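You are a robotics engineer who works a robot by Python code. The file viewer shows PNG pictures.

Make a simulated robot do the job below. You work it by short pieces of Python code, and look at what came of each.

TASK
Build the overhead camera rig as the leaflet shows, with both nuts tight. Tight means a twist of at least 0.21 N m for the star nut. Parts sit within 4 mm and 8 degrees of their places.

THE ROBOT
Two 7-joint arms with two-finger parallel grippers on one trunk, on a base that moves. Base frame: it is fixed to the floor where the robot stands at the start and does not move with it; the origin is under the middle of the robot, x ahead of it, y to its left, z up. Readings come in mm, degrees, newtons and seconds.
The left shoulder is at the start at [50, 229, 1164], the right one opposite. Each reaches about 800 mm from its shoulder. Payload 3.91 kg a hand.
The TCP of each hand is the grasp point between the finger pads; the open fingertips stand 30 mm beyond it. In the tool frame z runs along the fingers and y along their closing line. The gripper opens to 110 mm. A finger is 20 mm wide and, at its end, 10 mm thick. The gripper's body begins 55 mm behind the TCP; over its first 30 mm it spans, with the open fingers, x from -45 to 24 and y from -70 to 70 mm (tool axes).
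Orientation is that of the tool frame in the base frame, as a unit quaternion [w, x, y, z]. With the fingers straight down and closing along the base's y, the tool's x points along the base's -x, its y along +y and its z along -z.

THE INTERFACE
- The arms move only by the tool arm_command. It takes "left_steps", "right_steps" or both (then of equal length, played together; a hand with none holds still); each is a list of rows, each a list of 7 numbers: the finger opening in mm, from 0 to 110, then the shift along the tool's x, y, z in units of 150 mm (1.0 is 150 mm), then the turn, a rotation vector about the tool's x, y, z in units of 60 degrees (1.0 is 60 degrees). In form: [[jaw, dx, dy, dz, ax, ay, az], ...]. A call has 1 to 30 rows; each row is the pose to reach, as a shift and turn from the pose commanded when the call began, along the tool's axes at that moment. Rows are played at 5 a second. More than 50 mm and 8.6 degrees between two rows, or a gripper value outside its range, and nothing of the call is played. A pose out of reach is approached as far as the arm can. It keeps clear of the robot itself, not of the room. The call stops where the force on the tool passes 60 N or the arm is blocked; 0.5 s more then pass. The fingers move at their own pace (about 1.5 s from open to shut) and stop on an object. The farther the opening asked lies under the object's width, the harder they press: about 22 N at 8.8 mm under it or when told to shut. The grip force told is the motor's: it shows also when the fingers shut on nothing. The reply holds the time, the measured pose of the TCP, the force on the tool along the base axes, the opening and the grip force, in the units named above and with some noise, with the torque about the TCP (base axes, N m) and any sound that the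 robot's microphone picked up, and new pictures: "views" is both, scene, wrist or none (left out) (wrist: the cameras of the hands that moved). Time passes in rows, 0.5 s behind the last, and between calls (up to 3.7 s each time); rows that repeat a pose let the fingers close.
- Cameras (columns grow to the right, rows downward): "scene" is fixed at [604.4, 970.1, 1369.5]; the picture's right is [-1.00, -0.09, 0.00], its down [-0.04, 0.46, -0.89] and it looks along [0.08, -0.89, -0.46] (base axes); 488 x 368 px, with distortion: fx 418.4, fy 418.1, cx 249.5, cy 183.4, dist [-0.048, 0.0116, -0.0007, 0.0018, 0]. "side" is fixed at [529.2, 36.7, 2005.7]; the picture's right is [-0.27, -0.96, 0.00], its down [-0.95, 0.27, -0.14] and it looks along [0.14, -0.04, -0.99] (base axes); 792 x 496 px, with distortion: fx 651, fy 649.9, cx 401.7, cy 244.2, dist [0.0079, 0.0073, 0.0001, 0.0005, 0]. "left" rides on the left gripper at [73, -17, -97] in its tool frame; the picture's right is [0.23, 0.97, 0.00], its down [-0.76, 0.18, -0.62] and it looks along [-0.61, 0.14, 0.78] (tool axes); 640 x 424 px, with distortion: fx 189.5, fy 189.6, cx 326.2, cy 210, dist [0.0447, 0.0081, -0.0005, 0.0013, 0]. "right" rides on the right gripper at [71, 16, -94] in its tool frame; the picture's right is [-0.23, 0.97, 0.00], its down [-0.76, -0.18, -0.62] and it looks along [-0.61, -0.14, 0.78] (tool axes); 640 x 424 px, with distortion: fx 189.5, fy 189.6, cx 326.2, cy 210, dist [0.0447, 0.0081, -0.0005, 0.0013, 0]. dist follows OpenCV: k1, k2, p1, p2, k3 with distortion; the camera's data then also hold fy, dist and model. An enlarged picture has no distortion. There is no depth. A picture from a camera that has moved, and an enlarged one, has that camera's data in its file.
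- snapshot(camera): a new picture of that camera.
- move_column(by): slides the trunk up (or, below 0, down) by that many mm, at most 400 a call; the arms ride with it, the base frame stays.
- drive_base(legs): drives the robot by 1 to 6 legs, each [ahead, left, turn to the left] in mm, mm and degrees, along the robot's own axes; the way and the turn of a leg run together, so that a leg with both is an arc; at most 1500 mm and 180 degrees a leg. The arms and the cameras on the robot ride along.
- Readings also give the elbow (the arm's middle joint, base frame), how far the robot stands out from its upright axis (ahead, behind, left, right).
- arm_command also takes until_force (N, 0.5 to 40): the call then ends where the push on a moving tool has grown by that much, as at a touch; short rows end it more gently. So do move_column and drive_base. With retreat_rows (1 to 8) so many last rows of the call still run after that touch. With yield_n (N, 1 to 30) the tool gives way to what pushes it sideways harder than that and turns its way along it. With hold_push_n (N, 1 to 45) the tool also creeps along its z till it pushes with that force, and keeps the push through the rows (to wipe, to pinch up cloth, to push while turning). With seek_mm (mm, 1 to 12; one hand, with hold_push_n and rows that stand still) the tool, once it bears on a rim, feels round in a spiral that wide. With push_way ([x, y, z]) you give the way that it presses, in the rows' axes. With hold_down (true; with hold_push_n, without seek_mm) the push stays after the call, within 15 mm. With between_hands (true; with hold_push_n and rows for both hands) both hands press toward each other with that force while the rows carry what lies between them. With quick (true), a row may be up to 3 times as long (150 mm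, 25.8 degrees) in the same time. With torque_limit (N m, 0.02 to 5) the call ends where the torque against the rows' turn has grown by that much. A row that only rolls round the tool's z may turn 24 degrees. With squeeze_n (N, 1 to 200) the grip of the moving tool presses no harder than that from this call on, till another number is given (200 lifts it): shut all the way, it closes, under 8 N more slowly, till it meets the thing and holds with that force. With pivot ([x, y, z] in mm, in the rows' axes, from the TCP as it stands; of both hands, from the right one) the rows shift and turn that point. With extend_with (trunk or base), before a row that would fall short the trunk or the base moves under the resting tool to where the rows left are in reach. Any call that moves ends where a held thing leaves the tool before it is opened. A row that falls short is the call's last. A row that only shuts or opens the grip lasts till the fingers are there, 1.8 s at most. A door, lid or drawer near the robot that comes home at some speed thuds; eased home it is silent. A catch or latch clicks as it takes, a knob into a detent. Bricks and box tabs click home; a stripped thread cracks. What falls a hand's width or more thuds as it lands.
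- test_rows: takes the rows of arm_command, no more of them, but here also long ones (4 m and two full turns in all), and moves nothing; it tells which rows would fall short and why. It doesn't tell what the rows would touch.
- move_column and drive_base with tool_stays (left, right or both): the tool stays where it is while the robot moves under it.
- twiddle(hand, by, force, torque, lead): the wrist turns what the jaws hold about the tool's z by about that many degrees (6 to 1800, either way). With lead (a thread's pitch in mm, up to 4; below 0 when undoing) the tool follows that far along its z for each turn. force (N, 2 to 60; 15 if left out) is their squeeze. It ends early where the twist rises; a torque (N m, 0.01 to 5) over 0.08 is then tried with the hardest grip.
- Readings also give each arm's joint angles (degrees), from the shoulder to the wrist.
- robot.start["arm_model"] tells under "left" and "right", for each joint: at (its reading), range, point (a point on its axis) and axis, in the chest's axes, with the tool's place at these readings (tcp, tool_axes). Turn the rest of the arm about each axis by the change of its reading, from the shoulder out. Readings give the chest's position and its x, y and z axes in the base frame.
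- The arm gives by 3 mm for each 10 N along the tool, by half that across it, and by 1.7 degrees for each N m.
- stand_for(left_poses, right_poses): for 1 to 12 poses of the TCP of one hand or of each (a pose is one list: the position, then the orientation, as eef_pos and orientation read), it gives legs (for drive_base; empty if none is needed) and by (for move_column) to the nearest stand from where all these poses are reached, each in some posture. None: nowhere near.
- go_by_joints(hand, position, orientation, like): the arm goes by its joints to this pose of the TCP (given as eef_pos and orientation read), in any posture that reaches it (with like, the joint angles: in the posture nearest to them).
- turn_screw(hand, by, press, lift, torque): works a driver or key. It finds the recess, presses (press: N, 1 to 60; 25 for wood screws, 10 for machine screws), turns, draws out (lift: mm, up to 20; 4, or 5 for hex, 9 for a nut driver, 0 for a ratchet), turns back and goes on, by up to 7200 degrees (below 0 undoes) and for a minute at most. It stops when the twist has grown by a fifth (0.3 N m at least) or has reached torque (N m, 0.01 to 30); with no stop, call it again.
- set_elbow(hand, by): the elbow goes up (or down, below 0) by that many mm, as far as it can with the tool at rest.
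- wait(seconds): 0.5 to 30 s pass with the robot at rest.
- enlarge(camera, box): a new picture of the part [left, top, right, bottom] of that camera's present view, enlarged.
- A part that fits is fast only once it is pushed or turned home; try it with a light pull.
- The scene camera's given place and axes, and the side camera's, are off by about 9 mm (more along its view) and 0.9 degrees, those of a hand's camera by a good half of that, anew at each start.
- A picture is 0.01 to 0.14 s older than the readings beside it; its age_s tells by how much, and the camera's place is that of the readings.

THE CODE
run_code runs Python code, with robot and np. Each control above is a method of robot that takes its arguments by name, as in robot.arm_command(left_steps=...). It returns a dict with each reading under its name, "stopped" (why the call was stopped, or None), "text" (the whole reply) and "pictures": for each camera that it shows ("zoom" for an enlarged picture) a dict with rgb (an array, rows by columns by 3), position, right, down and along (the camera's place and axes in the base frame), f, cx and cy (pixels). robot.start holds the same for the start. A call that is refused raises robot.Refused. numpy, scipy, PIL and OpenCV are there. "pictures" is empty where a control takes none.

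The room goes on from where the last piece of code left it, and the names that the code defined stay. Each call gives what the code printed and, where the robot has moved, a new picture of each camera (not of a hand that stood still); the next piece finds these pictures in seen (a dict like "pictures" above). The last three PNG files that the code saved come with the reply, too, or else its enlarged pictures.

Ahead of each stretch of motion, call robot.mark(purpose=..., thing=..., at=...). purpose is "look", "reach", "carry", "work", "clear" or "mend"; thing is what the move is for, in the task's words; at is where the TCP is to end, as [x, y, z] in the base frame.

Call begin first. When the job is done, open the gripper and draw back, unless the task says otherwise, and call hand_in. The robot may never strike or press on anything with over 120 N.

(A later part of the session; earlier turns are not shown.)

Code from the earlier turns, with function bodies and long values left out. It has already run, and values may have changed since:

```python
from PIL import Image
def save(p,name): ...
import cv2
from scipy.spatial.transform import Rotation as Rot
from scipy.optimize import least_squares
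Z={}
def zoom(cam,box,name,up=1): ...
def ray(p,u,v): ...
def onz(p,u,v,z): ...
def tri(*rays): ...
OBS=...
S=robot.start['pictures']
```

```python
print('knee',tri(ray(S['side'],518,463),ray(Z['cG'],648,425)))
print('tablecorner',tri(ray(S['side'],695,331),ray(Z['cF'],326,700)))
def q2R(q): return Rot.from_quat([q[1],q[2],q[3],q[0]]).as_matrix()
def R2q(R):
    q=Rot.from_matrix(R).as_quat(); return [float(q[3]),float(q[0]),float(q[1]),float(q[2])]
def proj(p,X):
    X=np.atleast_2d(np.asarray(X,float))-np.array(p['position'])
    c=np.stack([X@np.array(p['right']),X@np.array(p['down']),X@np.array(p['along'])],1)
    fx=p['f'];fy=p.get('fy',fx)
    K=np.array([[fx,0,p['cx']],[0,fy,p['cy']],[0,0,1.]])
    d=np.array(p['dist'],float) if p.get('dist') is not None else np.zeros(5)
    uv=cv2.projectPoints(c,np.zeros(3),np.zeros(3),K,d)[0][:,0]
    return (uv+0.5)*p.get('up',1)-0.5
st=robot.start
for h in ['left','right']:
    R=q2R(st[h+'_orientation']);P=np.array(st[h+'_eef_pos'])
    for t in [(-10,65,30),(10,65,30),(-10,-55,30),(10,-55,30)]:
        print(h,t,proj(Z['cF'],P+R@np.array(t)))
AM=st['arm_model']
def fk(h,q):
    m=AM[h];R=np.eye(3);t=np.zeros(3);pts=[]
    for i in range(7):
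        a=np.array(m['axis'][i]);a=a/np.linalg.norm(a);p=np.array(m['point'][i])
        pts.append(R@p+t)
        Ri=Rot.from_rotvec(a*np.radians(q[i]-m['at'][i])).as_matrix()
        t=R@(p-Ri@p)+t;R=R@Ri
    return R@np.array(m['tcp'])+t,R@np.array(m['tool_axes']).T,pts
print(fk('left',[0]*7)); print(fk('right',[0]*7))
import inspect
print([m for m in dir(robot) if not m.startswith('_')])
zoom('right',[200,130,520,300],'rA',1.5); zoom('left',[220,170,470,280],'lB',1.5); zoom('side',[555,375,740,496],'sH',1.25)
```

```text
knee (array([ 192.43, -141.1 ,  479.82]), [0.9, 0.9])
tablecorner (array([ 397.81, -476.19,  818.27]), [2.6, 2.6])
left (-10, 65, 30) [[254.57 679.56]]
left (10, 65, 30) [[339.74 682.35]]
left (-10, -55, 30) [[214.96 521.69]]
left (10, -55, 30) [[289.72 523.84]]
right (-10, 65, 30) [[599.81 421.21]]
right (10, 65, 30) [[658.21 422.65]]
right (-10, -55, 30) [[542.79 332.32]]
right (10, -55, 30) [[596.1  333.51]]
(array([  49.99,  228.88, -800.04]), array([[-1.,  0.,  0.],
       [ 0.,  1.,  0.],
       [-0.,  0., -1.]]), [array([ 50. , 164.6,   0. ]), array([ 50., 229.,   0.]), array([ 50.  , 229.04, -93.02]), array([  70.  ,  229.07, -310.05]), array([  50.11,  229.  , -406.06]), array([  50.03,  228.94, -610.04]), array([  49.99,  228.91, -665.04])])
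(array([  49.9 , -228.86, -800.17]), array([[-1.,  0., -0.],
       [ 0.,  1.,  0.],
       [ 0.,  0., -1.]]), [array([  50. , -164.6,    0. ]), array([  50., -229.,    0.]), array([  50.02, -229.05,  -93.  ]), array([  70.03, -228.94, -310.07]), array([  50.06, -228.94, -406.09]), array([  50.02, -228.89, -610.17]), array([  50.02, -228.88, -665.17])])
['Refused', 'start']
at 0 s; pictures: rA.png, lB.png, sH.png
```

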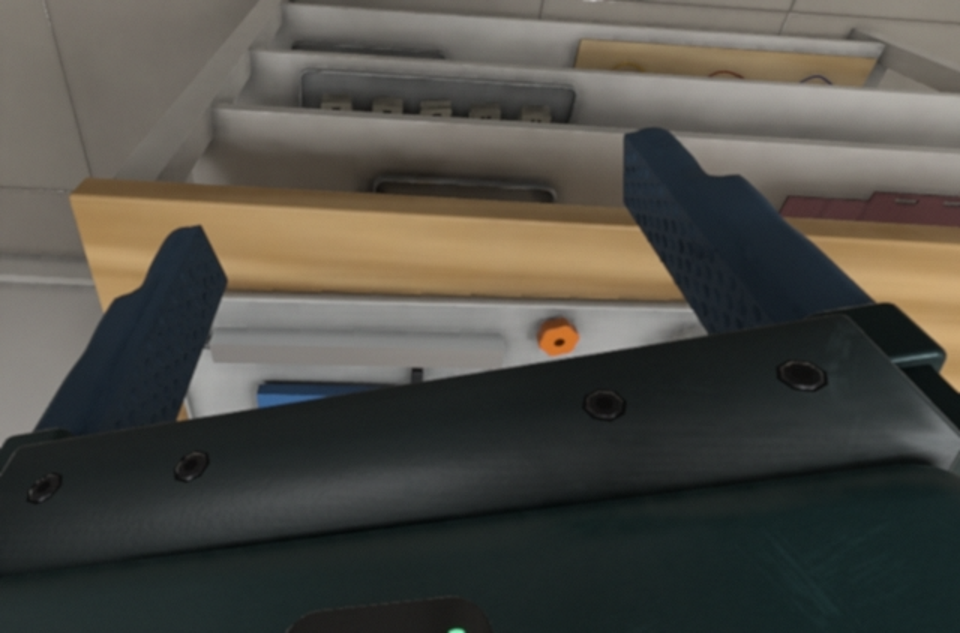

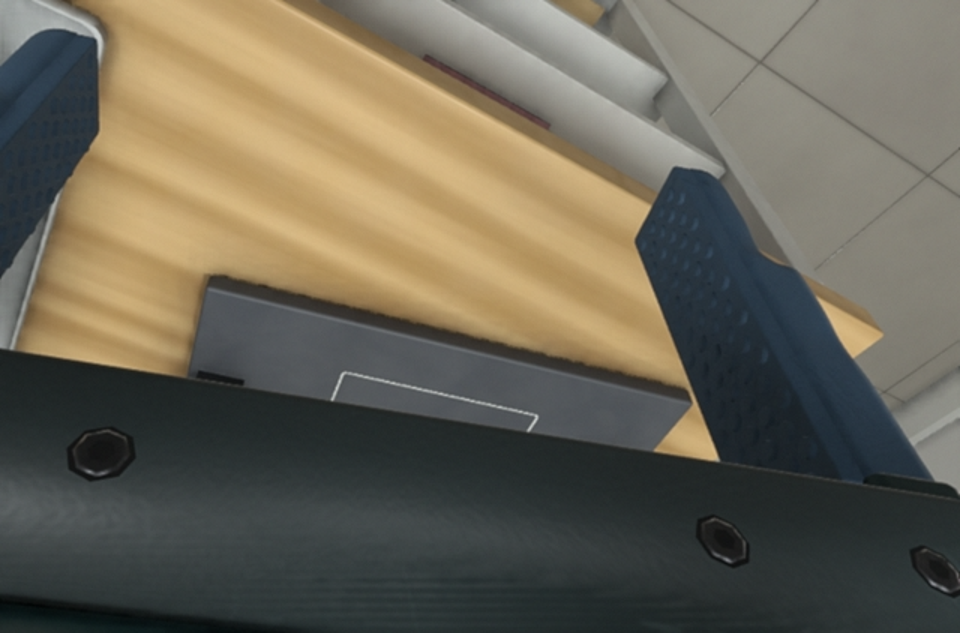

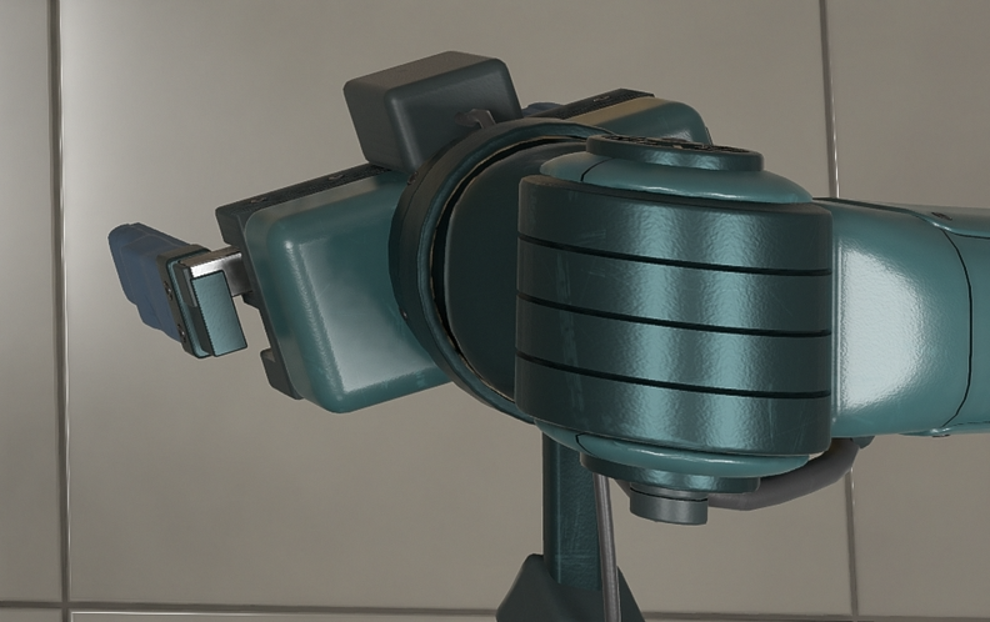

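```python
CAMOF={'s':'side','c':'scene','l':'left','r':'right'}
CORR={k:np.zeros(6) for k in CAMOF.values()}   # rotvec (rad) and shift (mm) in camera frame
def Rcam(p):
    M=np.stack([p['right'],p['down'],p['along']],1); U,_,V=np.linalg.svd(M); return U@V
def cor(p,cam,c=None):
    c=CORR[cam] if c is None else c
    R0=Rcam(p);R=R0@Rot.from_rotvec(c[:3]).as_matrix()
    q=dict(p);q['position']=np.array(p['position'])+R0@c[3:];q['right'],q['down'],q['along']=R.T
    return q
def C(n): return cor(Z[n],CAMOF[n[0]])
def toolpt(rd,h,t): return np.array(rd[h+'_eef_pos'])+q2R(rd[h+'_orientation'])@np.array(t,float)
KNOWN=[ # (picture,u,v,X,sigma mm)
('cF',328,674,toolpt(st,'left',(0,64.5,29.7)),0.7),
('cF',650.5,419,toolpt(st,'right',(0,64.5,29.7)),0.7),
('cF',588.5,331.5,toolpt(st,'right',(0,-55.5,29.7)),0.7),
('sH',118,267,toolpt(st,'right',(0,64.7,29.5)),1.0),
('rA',200,226,toolpt(st,'right',(9.6,-55,29.6)),0.7),('rA',227,279,toolpt(st,'right',(-9.6,-55,29.6)),0.7),
('rA',625,136,toolpt(st,'right',(9.6,55,29.6)),0.7),('rA',624,201,toolpt(st,'right',(-9.6,55,29.6)),0.7),
('lB',97,40,toolpt(st,'left',(9.6,-55,29.6)),0.7),('lB',99,131,toolpt(st,'left',(-9.6,-55,29.6)),0.7),
('lB',676,167,toolpt(st,'left',(9.6,55,29.6)),0.7),('lB',635,241,toolpt(st,'left',(-9.6,55,29.6)),0.7),
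]
for n,u,v,X,s in KNOWN: print(n,(u,v),proj(Z[n],X)[0])
for h in ['left','right']:
    R=q2R(st[h+'_orientation']);P=np.array(st[h+'_eef_pos'])
    for p in [S[h]]+[Z[n] for n in Z if n[0]==h[0]]:
        print(h,R.T@(p['position']-P),(R.T@Rcam(p)).round(4).tolist())
print('toe',onz(Z['cG'],692,735,60))
```

```text
cF (328, 674) [297.02 679.02]
cF (650.5, 419) [628.84 420.69]
cF (588.5, 331.5) [569.3 331.8]
sH (118, 267) [114.49 254.49]
rA (200, 226) [158.22 223.95]
rA (227, 279) [191.72 284.96]
rA (625, 136) [621.51 125.84]
rA (624, 201) [620.24 201.81]
lB (97, 40) [117.57  71.77]
lB (99, 131) [119.01 162.06]
lB (676, 167) [685.57 189.  ]
lB (635, 241) [645.45 262.05]
left [ 76.83 -16.45 -95.1 ] [[0.2259, -0.7613, -0.6078], [0.9741, 0.1773, 0.14], [0.0011, -0.6237, 0.7817]]
left [ 76.83 -16.45 -95.1 ] [[0.2259, -0.7613, -0.6078], [0.9741, 0.1773, 0.14], [0.0011, -0.6237, 0.7817]]
left [ 76.83 -16.45 -95.1 ] [[0.2259, -0.7613, -0.6078], [0.9741, 0.1773, 0.14], [0.0011, -0.6237, 0.7817]]
right [ 70.49  16.69 -95.03] [[-0.2264, -0.7605, -0.6086], [0.974, -0.1759, -0.1426], [0.0014, -0.6251, 0.7805]]
right [ 70.49  16.69 -95.03] [[-0.2264, -0.7605, -0.6086], [0.974, -0.1759, -0.1426], [0.0014, -0.6251, 0.7805]]
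toe [  76.32 -137.3    60.  ]
at 0 s; pictures: none, as the robot has not moved
```

```python
for i in range(5):
    r=robot.snapshot(camera='left'); p=r['pictures']['left']
    print(list(r.keys()) if i==0 else '', p['position'], np.round(p['along'],4).tolist(), r['text'])
r=robot.test_rows(left_steps=[[110,0,0,0,0,0,0]]); print(r)
```

```text
['stopped', 'text', 'taken', 'pictures'] [ 428.4  151.7 1218.4] [0.6075, 0.1412, -0.7817] taken
 [ 428.4  151.7 1218.4] [0.6075, 0.1412, -0.7817] taken
 [ 428.4  151.7 1218.4] [0.6075, 0.1412, -0.7817] taken
 [ 428.4  151.7 1218.4] [0.6075, 0.1412, -0.7817] taken
 [ 428.4  151.7 1218.4] [0.6075, 0.1412, -0.7817] taken
{'stopped': None, 'text': 'every row is in reach', 'every row is in reach': '', 'pictures': {}}
at 0 s; pictures: scene, side
```

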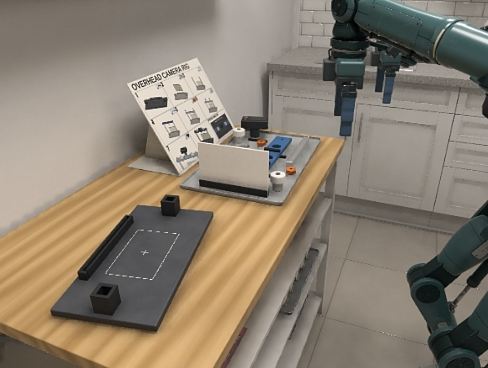

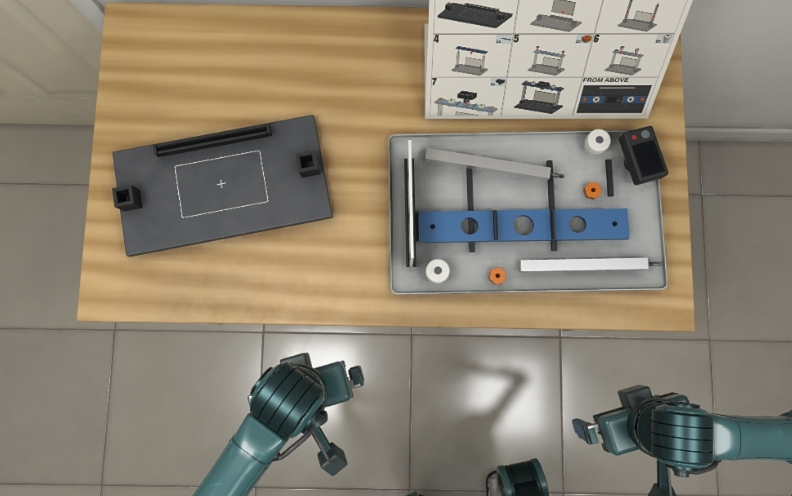

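```python
MOUNT={}
for h,t in [('left',[73,-17,-97.]),('right',[71,16,-94.])]:
    MOUNT[h]=(np.array(t),q2R(st[h+'_orientation']).T@Rcam(S[h]))
STN={}
def station(name,h,rd,p=None):
    P=np.array(rd[h+'_eef_pos'],float);R=q2R(rd[h+'_orientation'])
    if p is not None:
        R2=Rcam(p)@MOUNT[h][1].T;P2=p['position']-R2@MOUNT[h][0]
        P=(P+P2)/2;R=Rot.from_matrix([R,R2]).mean().as_matrix()
    STN[name]=dict(h=h,P=P,R=R,d=np.zeros(6))
station('L0','left',st,S['left']);station('R0','right',st,S['right'])
Z['lA']['st']='L0';Z['lB']['st']='L0';Z['rA']['st']='R0'
Z['s0']=dict(S['side']);Z['c0']=dict(S['scene'])
def stpose(n,d=None):
    s=STN[n];d=s['d'] if d is None else d
    return s['P']+d[3:],Rot.from_rotvec(d[:3]).as_matrix()@s['R']
def campose(n,corr=None,ds=None):
    corr=corr or CORR;p=Z[n];cam=CAMOF[n[0]];c=corr[cam]
    if cam in MOUNT:
        P,R=stpose(p['st'],None if ds is None else ds[p['st']]);P0=P+R@MOUNT[cam][0];R0=R@MOUNT[cam][1]
    else: P0=np.array(p['position']);R0=Rcam(p)
    return P0+R0@c[3:],R0@Rot.from_rotvec(c[:3]).as_matrix()
def C(n):
    q=dict(Z[n]);P,R=campose(n);q['position']=P;q['right'],q['down'],q['along']=R.T;return q
def lray(n,u,v):
    q=dict(Z[n]);q['position']=np.zeros(3);q['right'],q['down'],q['along']=np.eye(3);return ray(q,u,v)[1]
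TOOL=[('cF',328,674,'L0',(0,64.5,29.7),0.7),('cF',650.5,419,'R0',(0,64.5,29.7),0.7),('cF',588.5,331.5,'R0',(0,-55.5,29.7),0.7),('sH',118,267,'R0',(0,64.7,29.5),1.0),
('rA',200,226,'R0',(9.6,-55,29.6),0.6),('rA',227,279,'R0',(-9.6,-55,29.6),0.6),('rA',625,136,'R0',(9.6,55,29.6),0.6),('rA',624,201,'R0',(-9.6,55,29.6),0.6),
('lB',97,40,'L0',(9.6,-55,29.6),0.6),('lB',99,131,'L0',(-9.6,-55,29.6),0.6),('lB',676,167,'L0',(9.6,55,29.6),0.6),('lB',635,241,'L0',(-9.6,55,29.6),0.6)]
OBS['nut1'].append(('rA',559.5,342))
OBS['rect_nl']=[('sA',463,315.5),('cA',874,279),('lB',537.5,415.5)]
OBS['rect_nr']=[('sB',320,400),('cB',613,436),('lB',343,373.5)]
OBS['rect_fl']=[('sA',433,107.5),('cA',501,234)]
OBS['rect_fr']=[('sB',286,190),('sA',776.5,44.5),('cB',253,400)]
OBS['tabR']=[('s0',695,331),('cF',327,699),('rA',70,194)]
OBS['tabL']=[('s0',77.5,320),('lB',885,335)]
SIG={'tabR':3,'tabL':3}
LEVEL=[['cross','rect_nl','rect_nr','rect_fl','rect_fr','sockL_nr_b','sockL_nl_b','sockR_nr_b','sockR_nl_b'],
 [k for k in OBS if k.startswith('sock') and not k.endswith('_b')],['lamp1','lamp2'],['nut1','nut2'],['card_n','card_f'],['p1_nr','p1_fr','p1_nl','p1_fl'],['tabR','tabL']]
PT={}
from scipy.sparse import lil_matrix
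def BA(verbose=True):
    cams=list(CORR);sts=list(STN);pts=[k for k in OBS if len(OBS[k])>1]
    for k in pts:
        PT[k]=tri(*[ray(C(n),u,v) for n,u,v in OBS[k]])[0]
    x0=np.concatenate([CORR[c] for c in cams]+[STN[s]['d'] for s in sts]+[PT[k] for k in pts])
    ob=[(n,lray(n,u,v),i,SIG.get(k,1)) for i,k in enumerate(pts) for n,u,v in OBS[k]]
    tb=[(n,lray(n,u,v),s,np.array(t,float),sg) for n,u,v,s,t,sg in TOOL]
    names=sorted({o[0] for o in ob}|{o[0] for o in tb});ni={n:i for i,n in enumerate(names)}
    oi=np.array([ni[o[0]] for o in ob]);od=np.array([o[1] for o in ob]);op=np.array([o[2] for o in ob]);osg=np.array([o[3] for o in ob])
    oang=np.array([0.0018 if o[0][0] in 'lr' else 0.0002 for o in ob])
    def un(x):
        a=6*len(cams);b=a+6*len(sts)
        return dict(zip(cams,x[:a].reshape(-1,6))),dict(zip(sts,x[a:b].reshape(-1,6))),x[b:].reshape(-1,3)
    def f(x,parts=False):
        corr,ds,X=un(x);cp=[campose(n,corr,ds) for n in names]
        Ps=np.array([c[0] for c in cp]);Rs=np.array([c[1] for c in cp])
        v=np.einsum('nji,nj->ni',Rs[oi],X[op]-Ps[oi]);e=np.cross(v,od)
        sg=np.hypot(0.25,oang*np.linalg.norm(v,axis=1))*osg
        r=[(e/sg[:,None]).ravel()];et=[]
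        for n,d,s,t,g in tb:
            P,R=stpose(s,ds[s]);w=np.cross(Rs[ni[n]].T@(P+R@t-Ps[ni[n]]),d);et.append(w);r.append(w/g)
        if parts: return e,np.array(et)
        for c in cams:
            k=0.6 if c in MOUNT else 1
            r.append(corr[c]/(k*np.array([.01,.01,.01,6,6,12])))
        for s in sts: r.append(ds[s]/np.array([.002,.002,.002,.8,.8,.8]))
        for L in LEVEL:
            z=np.array([X[pts.index(k),2] for k in L if k in pts]);r.append((z-z.mean())/0.3)
        return np.concatenate(r)
    sol=least_squares(f,x0,x_scale='jac',loss='soft_l1',f_scale=2,max_nfev=30)
    corr,ds,X=un(sol.x);CORR.update(corr)
    for s in sts: STN[s]['d']=ds[s]
    PT.update(dict(zip(pts,X)));e,et=f(sol.x,True)
    for c in cams: print(c,np.degrees(CORR[c][:3]),CORR[c][3:])
    if verbose:
        for s in sts: print(s,np.degrees(ds[s][:3]),ds[s][3:])
        for i,k in enumerate(pts):
            if verbose is True or any(k.startswith(v) for v in verbose): print(k,X[i],np.linalg.norm(e[op==i],axis=1).round(1))
        print('tool',np.linalg.norm(et,axis=1).round(1))
BA()
```

```text
side [0.53 0.03 0.22] [0.08 6.14 2.59]
scene [ 0.34 -0.23  0.23] [-0.54  3.86 10.98]
left [ 0.17  0.27 -0.32] [3.58 1.2  1.32]
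right [ 0.34 -0.37 -0.07] [ -4.09   3.47 -13.23]
L0 [0.01 0.02 0.01] [ 0.1  -0.11  0.65]
R0 [-0.01  0.05  0.01] [-0.02  0.1  -0.53]
cross [895.59 276.35 839.79] [0.1 0.1 0.1 0.1]
sockL_fl [927.81 455.79 878.99] [0.3 0.2]
sockL_fr [924.99 421.44 879.2 ] [0.3 0.2]
sockL_nr [890.41 424.63 879.35] [0.2 0.2]
sockL_nl [893.03 458.71 879.25] [0.1 0.1]
sockL_nr_b [891.01 424.45 839.82] [0.2 0.1]
sockL_nl_b [893.72 458.73 839.91] [0.4 0.3]
sockR_fl [900.46 127.95 879.17] [0.1 0.1]
sockR_fr [897.49  93.9  879.18] [0.3 0.2]
sockR_nr [863.21  97.02 879.26] [0.2 0.2]
sockR_nl [866.26 131.31 879.26] [0.1 0.1]
sockR_nl_b [866.3  131.04 839.83] [0.2 0.1]
sockR_nr_b [863.48  97.15 839.72] [0.1 0.1]
lamp1 [630.4  -57.55 874.19] [0.1 0.1 0.1 0.6]
lamp2 [ 778.09 -403.37  874.32] [0.  0.1 0.1]
nut1 [ 595.09 -160.6   842.52] [0.1 0.  0.1 0.4 0.5]
nut2 [ 697.58 -374.66  842.57] [0.2 0.1 0.1 0.4 0. ]
brR [ 627.27 -390.67  845.45] [0.  0.1 0.1]
brR2 [ 644.5  -326.2   845.59] [0.  0.1 0.1 0.3]
brC [ 669.81 -232.38  844.75] [0.1 0.1 0.2]
brL2 [ 694.93 -137.8   845.41] [0.  0.1]
br_fr [ 647.65 -422.09  844.99] [0.  0.3 0.3]
br_nr [ 594.11 -407.41  845.36] [0.1 0.3 0.3]
red [ 760.95 -455.32  894.54] [0.1 0.1]
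grey [ 760.79 -476.48  894.5 ] [0.1 0.1]
card_n [654.26 -14.34 954.41] [0.3 0.1 0.1]
card_f [846.52 -65.19 954.43] [0.1 0.1]
p1_nr [ 533.07 -422.23  845.35] [0. 0.]
p1_fr [ 552.37 -427.37  845.27] [0.1 0.2]
p1_nl [ 591.18 -202.73  845.44] [0.1 0.1 0.1 0.1]
p1_fl [ 610.31 -208.02  845.3 ] [0.1 0.1 0.3 0.2]
p2_fr [ 756.96 -310.18  852.98] [0.1 0.1]
rect_nl [853.62 358.47 839.77] [0.1 0.1 0.6]
rect_nr [840.51 202.37 839.86] [0.3 0.2 1.2]
rect_fl [950.4  350.12 839.72] [0.4 0.3]
rect_fr [937.31 193.93 839.72] [0.2 0.3 0.3]
tabR [ 404.13 -474.03  822.1 ] [0.3 0.3 1.8]
tabL [726.27 586.9  822.09] [0.1 1.1]
tool [0.5 0.2 0.4 0.7 0.5 0.5 0.3 0.7 0.2 0.5 0.4 0.1]
at 0 s; pictures: none, as the robot has not moved
```

```python
def T(*o):
    return tri(*[ray(C(n),u,v) for n,u,v in o])
def OZ(n,u,v,z): return onz(C(n),u,v,z)
def bright(name,g=0.55,crop=None,k=1,out=None):
    im=np.asarray(Image.open(name+'.png')).astype(float)/255
    im=Image.fromarray((im**g*255).astype(np.uint8))
    if crop: im=im.crop(crop).resize((int((crop[2]-crop[0])*k),int((crop[3]-crop[1])*k)),Image.BICUBIC)
    im.save((out or name)+'.png')
print('card holder base',T(('sD',143,419),('cC',536,622)),'holder top',T(('sD',142.5,411),('cC',537,557)))
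print('card top',[OZ(*a,954.4) for a in [('sD',173.5,358.5),('sD',192,358),('sC',157.5,98.5),('sC',175,98)]])
print('p2',[OZ(*a,853) for a in [('sE',142.5,343),('sE',133,412),('sC',281,151),('sC',271,219)]])
print('p1 stud tip',OZ('sF',908,407.5,835.3),'p2 tip',OZ('sE',228,401,843),'p1 foot',OZ('sF',30,422,843.5))
print('bridge',[OZ(*a,845.3) for a in [('sD',316,153),('sD',557.5,150),('sD',911,144.5),('sF',388,163.5),('sF',617,160),('sD',224.5,56.5),('sD',227.5,255),('sF',696,65.5),('sF',708.5,253)]])
zoom('side',[147,103,279,178],'sI',1.5);bright('sI');zoom('scene',[65,205,147,290],'cH',2);bright('cH')
```

```text
card holder base (array([655.93,  -7.94, 826.21]), [0.6, 0.6]) holder top (array([655.88,  -7.64, 846.  ]), [0.6, 0.6])
card top [array([654.52, -14.36, 954.4 ]), array([653.39, -18.81, 954.4 ]), array([846.58, -65.18, 954.4 ]), array([845.49, -69.51, 954.4 ])]
p2 [array([ 757.05, -310.18,  853.  ]), array([ 739.  , -301.58,  853.  ]), array([ 853.75, -104.19,  853.  ]), array([835.66, -96.02, 853.  ])]
p1 stud tip [ 535.65 -452.29  835.3 ] p2 tip [ 736.61 -331.07  843.  ] p1 foot [ 600.92 -203.69  843.5 ]
bridge [array([712.39, -73.44, 845.3 ]), array([ 694.96, -137.81,  845.3 ]), array([ 669.73, -232.16,  845.3 ]), array([ 644.58, -326.29,  845.3 ]), array([ 627.32, -390.73,  845.3 ]), array([745.41, -56.68, 845.3 ]), array([691.69, -42.03, 845.3 ]), array([ 647.63, -421.96,  845.3 ]), array([ 594.05, -407.43,  845.3 ])]
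at 0 s; pictures: sI.png, cH.png
```

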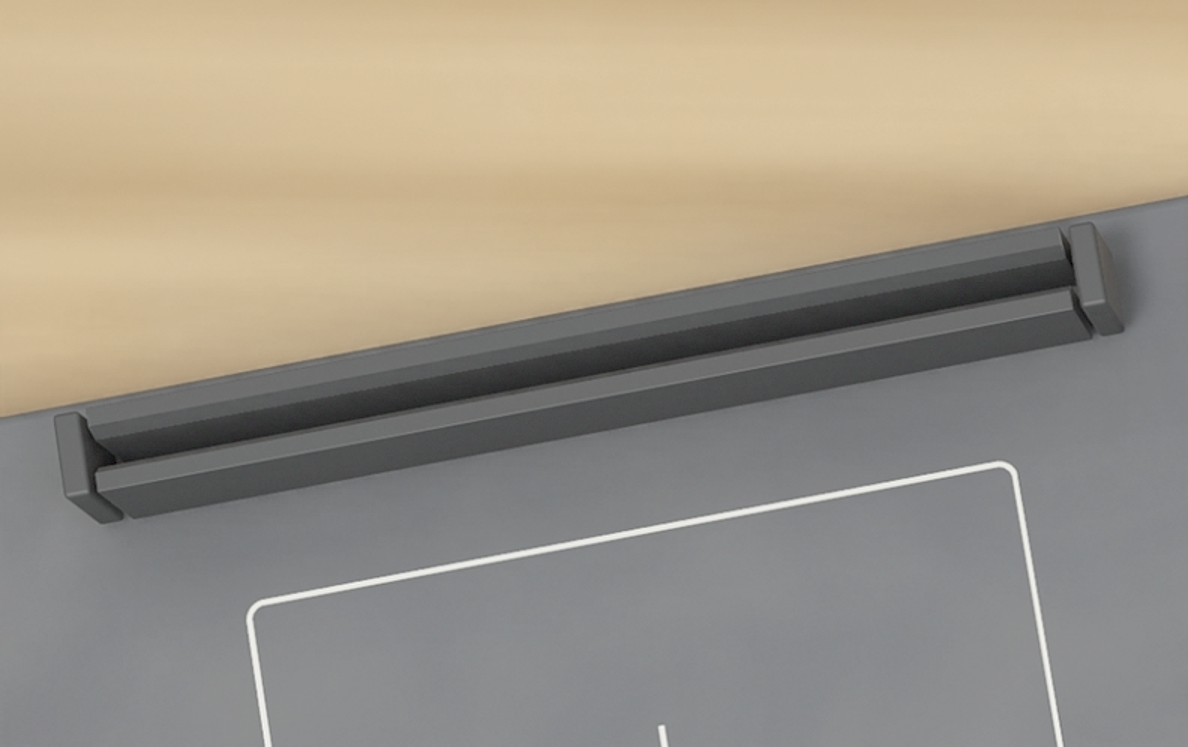

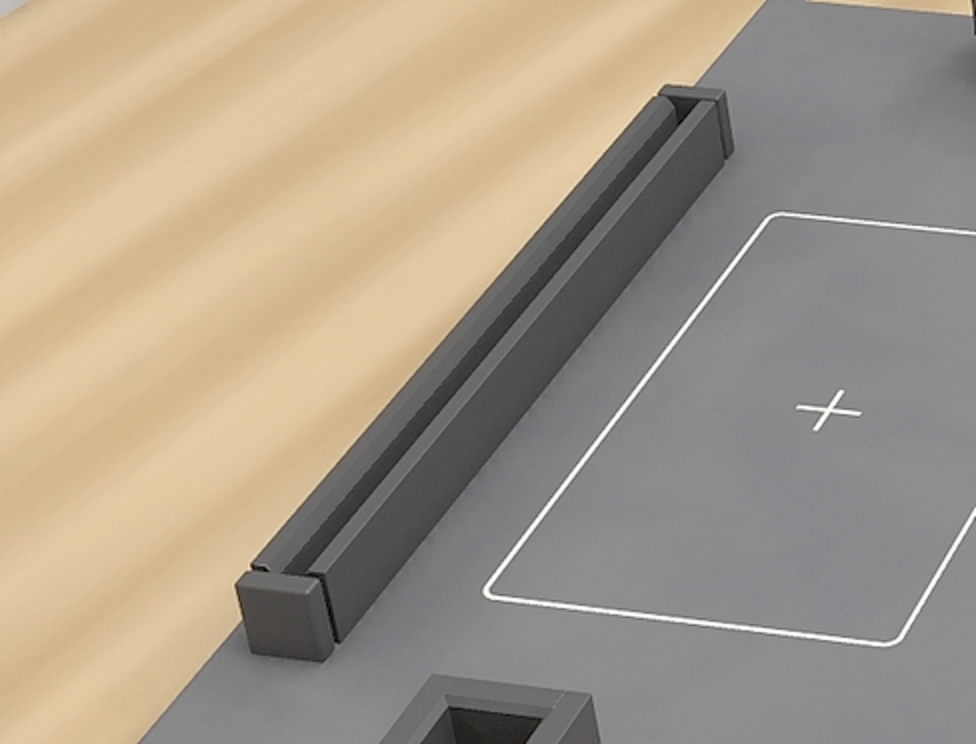

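```python
OBS['slot_nl']=[('sI',102,491),('cH',325,574)]
OBS['slot_nr']=[('sI',1074,310),('cH',715,101)]
OBS['slot_fl']=[('sI',85,406),('cH',251,566)]
OBS['slot_fr']=[('sI',1058,226),('cH',655,96)]
OBS['slot_nl_b']=[('sI',134,519),('cH',339,643)]
OBS['slot_nr_b']=[('sI',1091,338),('cH',724,160)]
LEVEL[0]+=['slot_nl_b','slot_nr_b'];LEVEL.append(['slot_nl','slot_nr','slot_fl','slot_fr'])
BA(['slot'])
def plate():
    global SL,SR,PC,ey,ex,RP
    SL=np.mean([PT['sockL_'+k] for k in ['fl','fr','nl','nr']],0);SR=np.mean([PT['sockR_'+k] for k in ['fl','fr','nl','nr']],0)
    PC=(SL+SR)/2;PC[2]=PT['cross'][2];ey=SL-SR;ey[2]=0;print('span',np.linalg.norm(ey));ey/=np.linalg.norm(ey);ex=np.cross(ey,[0,0,1]);RP=np.stack([ex,ey,[0,0,1]],1)
    print(SL,SR,PC,np.degrees(np.arctan2(ex[1],ex[0])))
plate()
def PF(X): return RP.T@(X-PC)
for k in OBS:
    if k.startswith(('slot','sock','rect','cross')): print(k,PF(PT[k]))
zt=PT['slot_nl'][2]
for a in [('sI',79,414),('sI',92,492),('sI',1069,226),('sI',1086,304),('sI',89,425),('sI',1062,245),('sI',98,473),('sI',1070,291)]: print(a,PF(OZ(*a,zt)))
for a in [('sB',448.5,212),('sB',505,202),('sB',514.5,256),('sB',457,266)]: print(a,PF(OZ(*a,879.2)))
```

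```text
side [0.47 0.   0.22] [0.6  5.23 3.03]
scene [ 0.32 -0.21  0.18] [-0.72  3.62 11.24]
left [ 0.2   0.3  -0.31] [3.5  1.28 1.32]
right [ 0.38 -0.35 -0.07] [ -4.15   3.58 -13.21]
L0 [0.01 0.03 0.01] [ 0.09 -0.11  0.66]
R0 [-0.01  0.06  0.01] [-0.02  0.11 -0.54]
slot_nl [975.26 369.26 858.79] [0.2 0.2]
slot_nr [958.48 171.36 859.09] [0.3 0.3]
slot_fl [992.93 368.36 858.92] [0.4 0.3]
slot_fr [975.96 170.06 859.08] [0.3 0.3]
slot_nl_b [975.37 369.66 839.71] [0.3 0.2]
slot_nr_b [958.74 171.43 840.12] [0.3 0.6]
tool [0.5 0.2 0.4 0.7 0.5 0.5 0.3 0.7 0.2 0.6 0.4 0.1]
span 328.6406996242279
[908.73 440.2  879.01] [881.54 112.69 878.98] [895.13 276.45 839.65] -4.7460549950314395
cross [0.08 0.05 0.  ]
sockL_fl [ 17.38 181.47  39.14]
sockL_fr [ 17.41 147.01  39.35]
sockL_nr [-17.29 147.32  39.52]
sockL_nl [-17.5  181.49  39.42]
sockL_nr_b [-16.75 147.23   0.07]
sockL_nl_b [-16.88 181.6    0.17]
sockR_fl [  17.26 -147.43   39.27]
sockR_fr [  17.11 -181.6    39.28]
sockR_nr [ -17.29 -181.33   39.37]
sockR_nl [ -17.08 -146.92   39.38]
sockR_nl_b [ -17.08 -147.14    0.04]
sockR_nr_b [ -17.09 -181.13   -0.07]
rect_nl [-48.52  78.39   0.02]
rect_nr [-48.68 -78.22   0.09]
rect_fl [48.55 78.1  -0.05]
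rect_fr [ 48.44 -78.62  -0.09]
slot_nl [72.17 99.13 19.14]
slot_nr [ 71.83 -99.49  19.44]
slot_fl [89.85 99.69 19.26]
slot_fr [ 89.35 -99.33  19.42]
slot_nl_b [72.25 99.53  0.06]
slot_nr_b [ 72.07 -99.39   0.47]
('sI', 79, 414) [ 88.93 101.26  19.14]
('sI', 92, 492) [ 72.26 100.91  19.14]
('sI', 1069, 226) [  89.35 -101.29   19.14]
('sI', 1086, 304) [  72.44 -102.01   19.14]
('sI', 89, 425) [86.25 99.59 19.14]
('sI', 1062, 245) [ 85.66 -99.25  19.14]
('sI', 98, 473) [75.96 99.18 19.14]
('sI', 1070, 291) [ 75.77 -99.27  19.14]
('sB', 448.5, 212) [  11.66 -152.26   39.55]
('sB', 505, 202) [  11.35 -176.85   39.55]
('sB', 514.5, 256) [ -13.02 -176.72   39.55]
('sB', 457, 266) [ -12.62 -151.78   39.55]
at 0 s; pictures: none, as the robot has not moved
```

```python
LOG=[]
def show(r,h=None):
    global RD
    RD=r;LOG.append({k:v for k,v in r.items() if k!='pictures'})
    skip=('chest axes',)+((('left','right')[h=='left'],) if h else ())
    print(' | '.join(l for l in r['text'].split('\n') if not l.startswith(skip)))
    return r
robot.mark(purpose='reach',thing='backdrop card',at=[750,-42,950])
r=show(robot.move_column(by=100))
zoom('scene',[290,150,488,368],'cG2',2)
```

```text
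time_s: 1.8 | left_eef_pos: [504.1, 169.3, 1221.2] | left_orientation: [0.0, -0.001, 1.0, 0.0] | left_ft_force: [0.1, 0.7, 0.0] | left_wrist_torque: [0.01, 0.03, -0.06] | left_finger_gap: 110.0 | left_finger_force: 0.0 | left_joint angles: [108.2, 33.9, -90.4, 83.9, -75.8, 101.3, -128.7] | left_elbow: [305.6, 387.0, 1349.7] | right_eef_pos: [345.7, -233.0, 1171.9] | right_orientation: [-0.002, 0.0, 1.0, 0.001] | right_ft_force: [-0.4, -0.2, 0.1] | right_wrist_torque: [0.0, -0.03, -0.02] | right_finger_gap: 109.9 | right_finger_force: 0.1 | right_joint angles: [76.4, 56.3, -52.9, 126.1, -80.6, 115.1, -110.5] | right_elbow: [232.8, -480.5, 1231.1] | trunk travel left (down, up): [-484.0, 19.0] | robot x, y, heading: [1.4, 1.2, 0.1] | stands out: [552.0, 295.0, 448.0, 548.0] | chest position: [-1.0, -0.4, 1265.0]
at 2 s; pictures: scene, right, left, side, cG2.png
```

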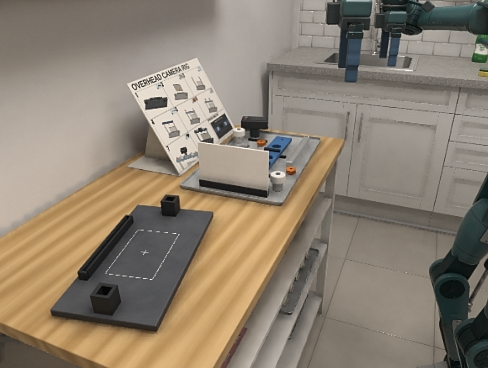

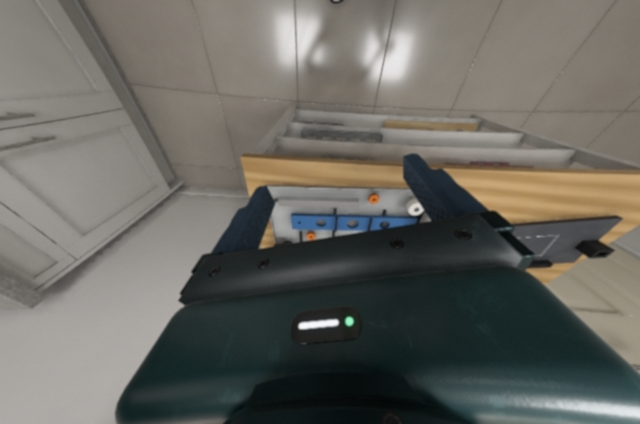

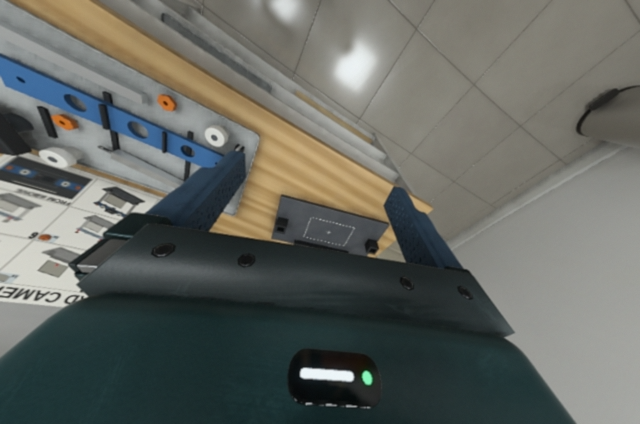

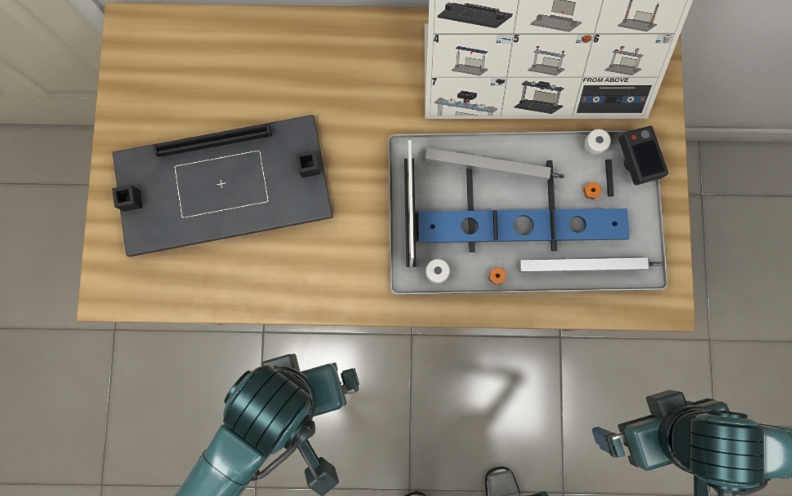

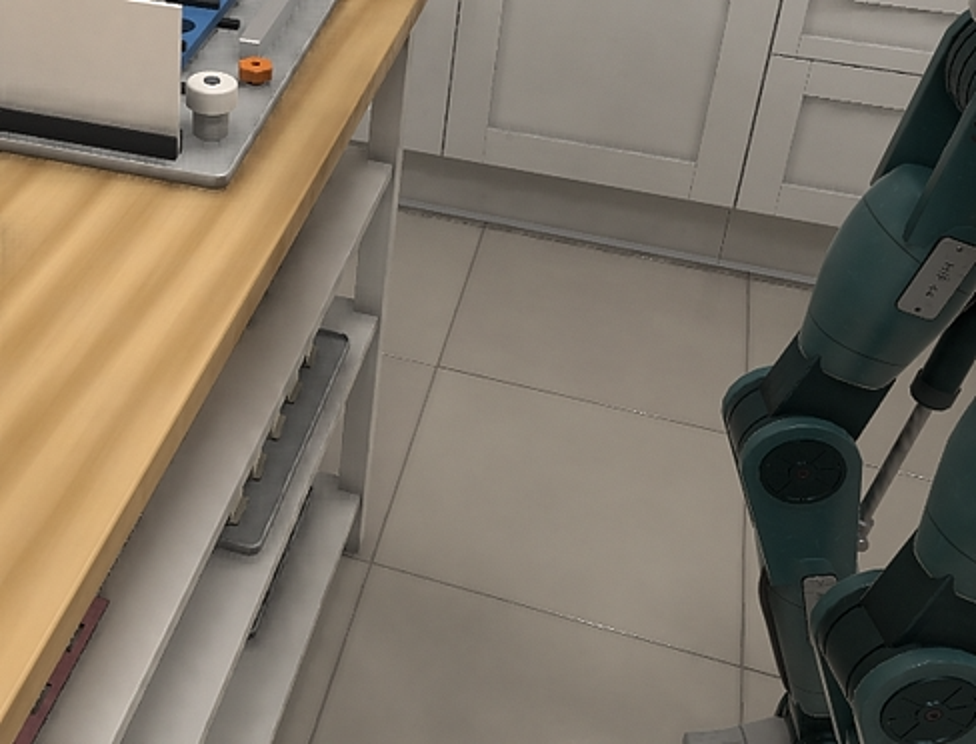

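```python
print('toe',OZ('s0',500,467,30),'knee',T(('s0',535,491),('cG2',724,410)))
station('L1','left',RD,seen['left']);station('R1','right',RD,seen['right'])
for h in ['left','right']:
    p=seen[h];R2=Rcam(p)@MOUNT[h][1].T;print(h,p['position']-R2@MOUNT[h][0],RD[h+'_eef_pos'],fk(h,RD[h+'_joint angles'])[0]+RD['chest position'])
def hz(cam,box,name,stn,up=1.5,g=None):
    zoom(cam,box,name,up);Z[name]['st']=stn
    if g: bright(name,g)
hz('left',[260,180,400,270],'lC','L1',g=0.7);hz('left',[0,50,250,200],'lD','L1');hz('right',[270,170,440,260],'rB','R1')
```

```text
toe [ 107.27 -139.82   30.  ] knee (array([ 135.04, -156.72,  496.66]), [1.4, 1.4])
left [ 501.91  169.1  1221.28] [504.1, 169.3, 1221.2] [ 502.17  168.15 1221.75]
right [ 346.99 -231.41 1174.35] [345.7, -233.0, 1171.9] [ 345.32 -232.27 1173.51]
at 2 s; pictures: lC.png, lD.png, rB.png
```

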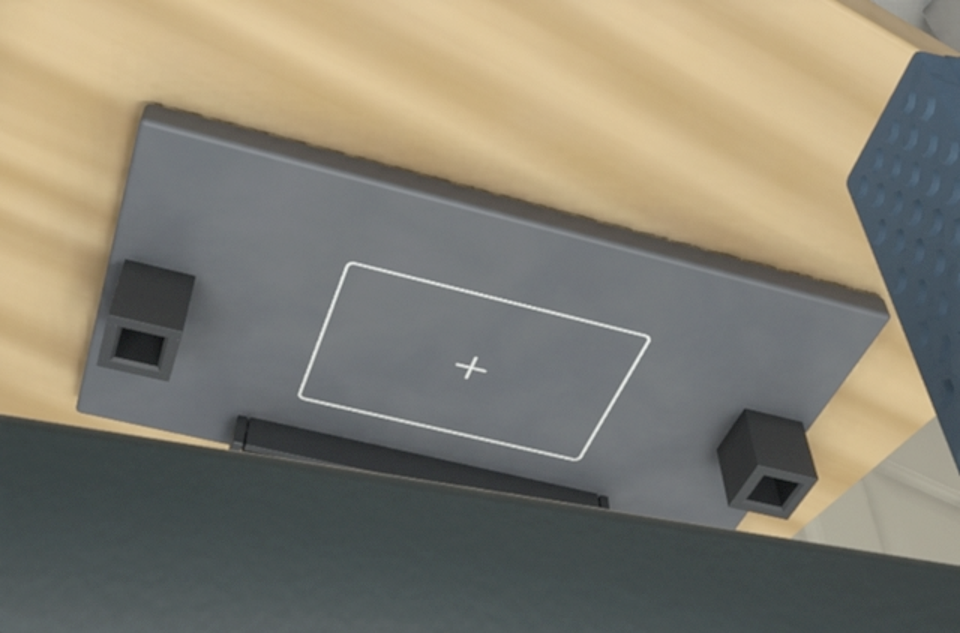

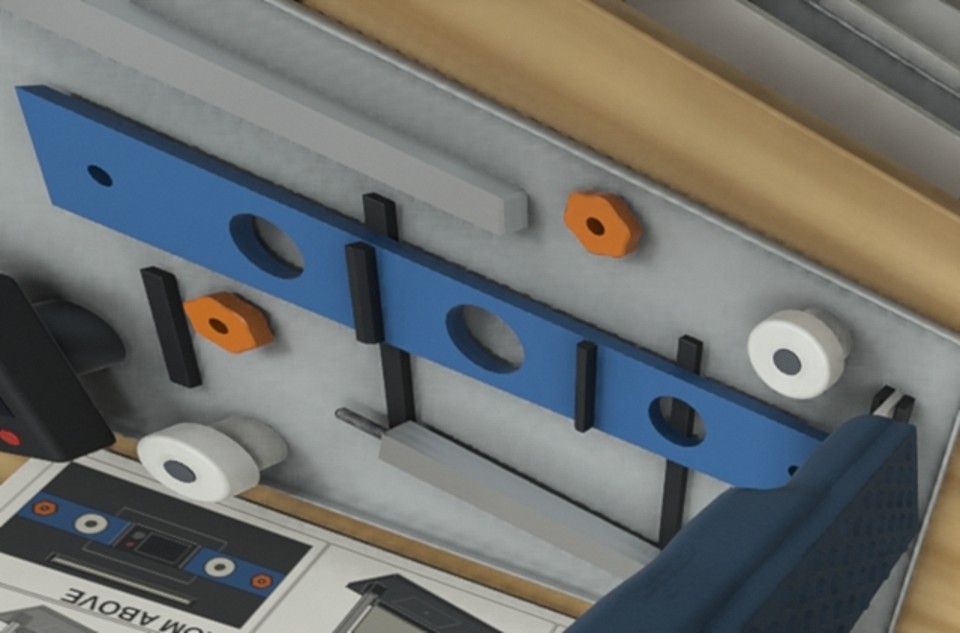

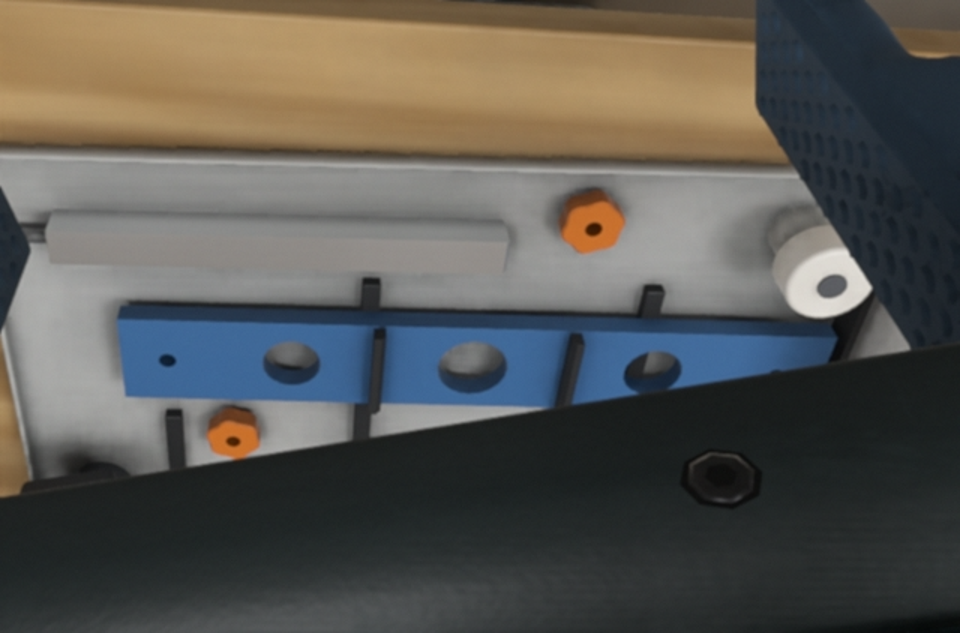

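```python
def add(n,**kw):
    for k,(u,v) in kw.items(): OBS.setdefault(k,[]).append((n,u,v))
add('lC',cross=(470.5,368),rect_nr=(350,264),rect_nl=(649,339),rect_fl=(579,459),rect_fr=(300.5,396.5),sockR_nr_b=(126,260),sockR_nl_b=(195,276),sockR_fr=(98,365),sockR_fl=(168,380.5),sockL_nr_b=(746,409),sockL_nl=(817.5,478),sockL_fl=(787,519),sockL_fr=(730,507))
add('lD',brR=(99.5,175),brR2=(266.5,246),brC=(485,338.5),brL2=(677,421),nut1=(595.5,226.5),nut2=(218.5,326),lamp1=(786,361.5),lamp2=(179.5,471),red=(9,437))
add('rB',brR=(167.5,360),brR2=(291.5,362.5),brC=(473,367),nut1=(593.5,229.5),nut2=(233,441),lamp1=(832,286))
BA(['cross','nut','lamp','card','brC']);plate()
tt=PT['tabL']-PT['tabR'];tt[2]=0;tt/=np.linalg.norm(tt);nn=np.cross(tt,[0,0,1]);E0=nn@PT['tabR'];HD=np.degrees(np.arctan2(nn[1],nn[0]))
def TF(X): return np.array([nn@X-E0,tt@X,X[2]])
print(nn,E0,HD,'leg foot',TF(OZ('cG',360,553,0)))
print('leaflet top',TF(T(('c0',127,84),('s0',436,-55))[0]))
R0=np.diag([-1.,1,-1]);UP=np.array([0,0,1.])
def Rz(a): return Rot.from_euler('z',a,degrees=True).as_matrix()
def Ra(ax,a): return Rot.from_rotvec(np.array(ax,float)/np.linalg.norm(ax)*np.radians(a)).as_matrix()
def down(yaw): return Rz(yaw)@R0
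def yawof(v): return np.degrees(np.arctan2(v[1],v[0]))
def ik(h,P,R,q0,w=0.3):
    rg=np.array(AM[h]['range']);mid=rg.mean(1);hw=(rg[:,1]-rg[:,0])/2
    def f(q):
        p,r,_=fk(h,q);return np.concatenate([p-P,200*Rot.from_matrix(r@R.T).as_rotvec(),w*((q-mid)/hw)**3,0.002*(q-q0)])
    s=least_squares(f,np.clip(q0,rg[:,0]+1,rg[:,1]-1),bounds=(rg[:,0],rg[:,1]),max_nfev=60)
    return s.x,np.linalg.norm(s.fun[:6])
def standxy(d,t): return nn*(E0-d)+tt*t
def chk(h,name,P,R,stand,q0=None):
    c=standxy(*stand[:2])+UP*1264;Rb=Rz(stand[2])
    p=Rb.T@(P-c);r=Rb.T@R;q,e=ik(h,p,r,np.array(AM[h]['at'] if q0 is None else q0))
    w=p-190*r[:,2]-np.array([50,229 if h=='left' else -229,0])
    print(f'{h[0]} {name:10s} dist {np.linalg.norm(w):.0f} err {e:.1f}',q.round(0),'elbow',TF(c+Rb@fk(h,q)[2][3]).round(0));return q
def postR(u,tilt):
    z=-UP*np.cos(np.radians(tilt))-u*np.sin(np.radians(tilt));x=-u*np.cos(np.radians(tilt))+UP*np.sin(np.radians(tilt))
    return np.stack([x,np.cross(z,x),z],1)
def insR(hv,tilt):
    z=hv*np.cos(np.radians(tilt))-UP*np.sin(np.radians(tilt));x=-UP*np.cos(np.radians(tilt))-hv*np.sin(np.radians(tilt))
    return np.stack([x,np.cross(z,x),z],1)
u1=np.array([-58,-219.4,0]);u1/=np.linalg.norm(u1);u2=np.array([-96.7,-205.8,0]);u2/=np.linalg.norm(u2)
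for stand in [(205,290,HD)]:
    print(stand)
    chk('left','card',np.array([750,-42,955.]),down(-14.8),stand);chk('left','slot',PC+ex*81+UP*130,down(85.3),stand)
    for tl in [35]:
        chk('right','p1',np.array([572,-315,860.])+u1*17,postR(u1,tl),stand);chk('right','p2',np.array([796,-203,862.])+u2*15,postR(u2,tl),stand)
        chk('right','sockR',SR-ex*24+UP*95,insR(ex,tl),stand)
    chk('right','nut2',PT['nut2']+UP*18,down(-45),stand);chk('right','studR',SR+UP*240,down(-60),stand)
    chk('right','lamp2',PT['lamp2']+UP*10,down(-60),stand);chk('right','cam',np.array([729,-468,895.]),down(0),stand)
    chk('right','camIn',PC+UP*330,down(-95),stand);chk('right','lampR',PC-ey*97+UP*300,down(-95),stand)
for stand in [(205,530,HD)]:
    print(stand)
    chk('right','sockL',SL-ex*24+UP*95,insR(ex,35),stand);chk('right','bridge',PT['brC']+UP*15,down(-105),stand);chk('right','brIn',PC+UP*290,down(-95),stand)
    chk('right','nut1',PT['nut1']+UP*18,down(-45),stand);chk('right','studL',SL+UP*240,down(-60),stand)
```

```text
side [ 0.46 -0.01  0.19] [0.43 4.87 2.59]
scene [ 0.32 -0.24  0.16] [-0.62  3.85 10.34]
left [ 0.19  0.33 -0.37] [3.41 1.24 1.22]
right [ 0.53 -0.25 -0.03] [ -4.48   4.01 -13.31]
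L0 [0.03 0.03 0.  ] [ 0.12 -0.    0.58]
R0 [-0.02  0.02 -0.  ] [ 0.23  0.05 -0.5 ]
L1 [-0.03 -0.    0.02] [ 0.01 -0.26  0.11]
R1 [0.03 0.04 0.01] [-0.29  0.2  -0.08]
cross [895.53 277.15 839.5 ] [0.1 0.1 0.1 0.1 0.5]
lamp1 [630.53 -57.18 873.86] [0.1 0.1 0.  0.5 0.2 0.4]
lamp2 [ 778.43 -402.72  873.93] [0.  0.1 0.2 0.3]
nut1 [ 595.26 -160.18  842.23] [0.1 0.  0.1 0.4 0.3 0.4 0.6]
nut2 [ 697.89 -374.04  842.22] [0.2 0.2 0.1 0.5 0.1 0.2 0.2]
brC [ 669.97 -231.76  844.71] [0.1 0.1 0.2 0.4 0.5]
card_n [654.46 -13.95 954.12] [0.2 0.1 0.1]
card_f [846.77 -64.61 954.05] [0.  0.1]
tool [0.5 0.2 0.5 0.8 0.5 0.6 0.4 0.7 0.3 0.5 0.3 0.1]
span 328.8090680080041
[908.97 440.96 878.85] [881.93 113.27 878.83] [895.45 277.12 839.5 ] -4.715771371631542
[ 0.96 -0.29  0.  ] 524.3557043430654 -16.85323442302173 leg foot [  14.42 -307.97    0.  ]
leaflet top [ 560.93  141.78 1084.79]
(205, 290, np.float64(-16.85323442302173))
l card       dist 511 err 0.0 [  80.   -6. -101.   74.  -97.   78.  -96.] elbow [ 146.  465. 1208.]
l slot       dist 498 err 0.0 [ 82.  41. -97.  78. -93.  77. -40.] elbow [  90.  707. 1228.]
r p1         dist 491 err 0.0 [  28.   80.  -66.   81.  -53.   60. -116.] elbow [-115. -241. 1204.]
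r p2         dist 520 err 0.0 [ 44.  49. -62.  71. -79.  61. -78.] elbow [   3. -160. 1114.]
r sockR      dist 417 err 0.0 [  81.    5. -115.  101. -163.   77.  -71.] elbow [ 150.   54. 1205.]
r nut2       dist 508 err 0.0 [  50.   61.  -72.   75. -104.   69. -138.] elbow [ -23. -201. 1163.]
r studR      dist 538 err 0.0 [ 98.  -3. -93.  64. -81.  90. -70.] elbow [ 151.   96. 1305.]
r lamp2      dist 572 err 0.0 [  63.   46.  -76.   49. -100.   73. -135.] elbow [  51. -149. 1163.]
r cam        dist 580 err 58.8 [  91.   57. -129.   70.  -90.   50. -172.] elbow [  26. -191. 1253.]
r camIn      dist 625 err 38.2 [103. -23. -90.  47. -78.  87. -31.] elbow [ 115.  201. 1328.]
r lampR      dist 569 err 0.0 [100. -16. -92.  51. -80.  92. -36.] elbow [ 134.  163. 1314.]
(205, 530, np.float64(-16.85323442302173))
r sockL      dist 438 err 0.0 [  79.  -13. -116.   96. -158.   87.  -66.] elbow [ 136.  386. 1197.]
r bridge     dist 518 err 0.0 [ 43.  74. -70.  72. -94.  62. -95.] elbow [ -79.    9. 1192.]
r brIn       dist 468 err 0.0 [101.  14. -94.  88. -79.  89. -29.] elbow [ 145.  244. 1322.]
r nut1       dist 431 err 0.0 [  35.   89.  -76.   98.  -98.   50. -140.] elbow [-136.   -9. 1245.]
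r studL      dist 537 err 0.0 [ 99. -14. -93.  64. -80.  89. -59.] elbow [ 138.  396. 1308.]
at 2 s; pictures: none, as the robot has not moved
```

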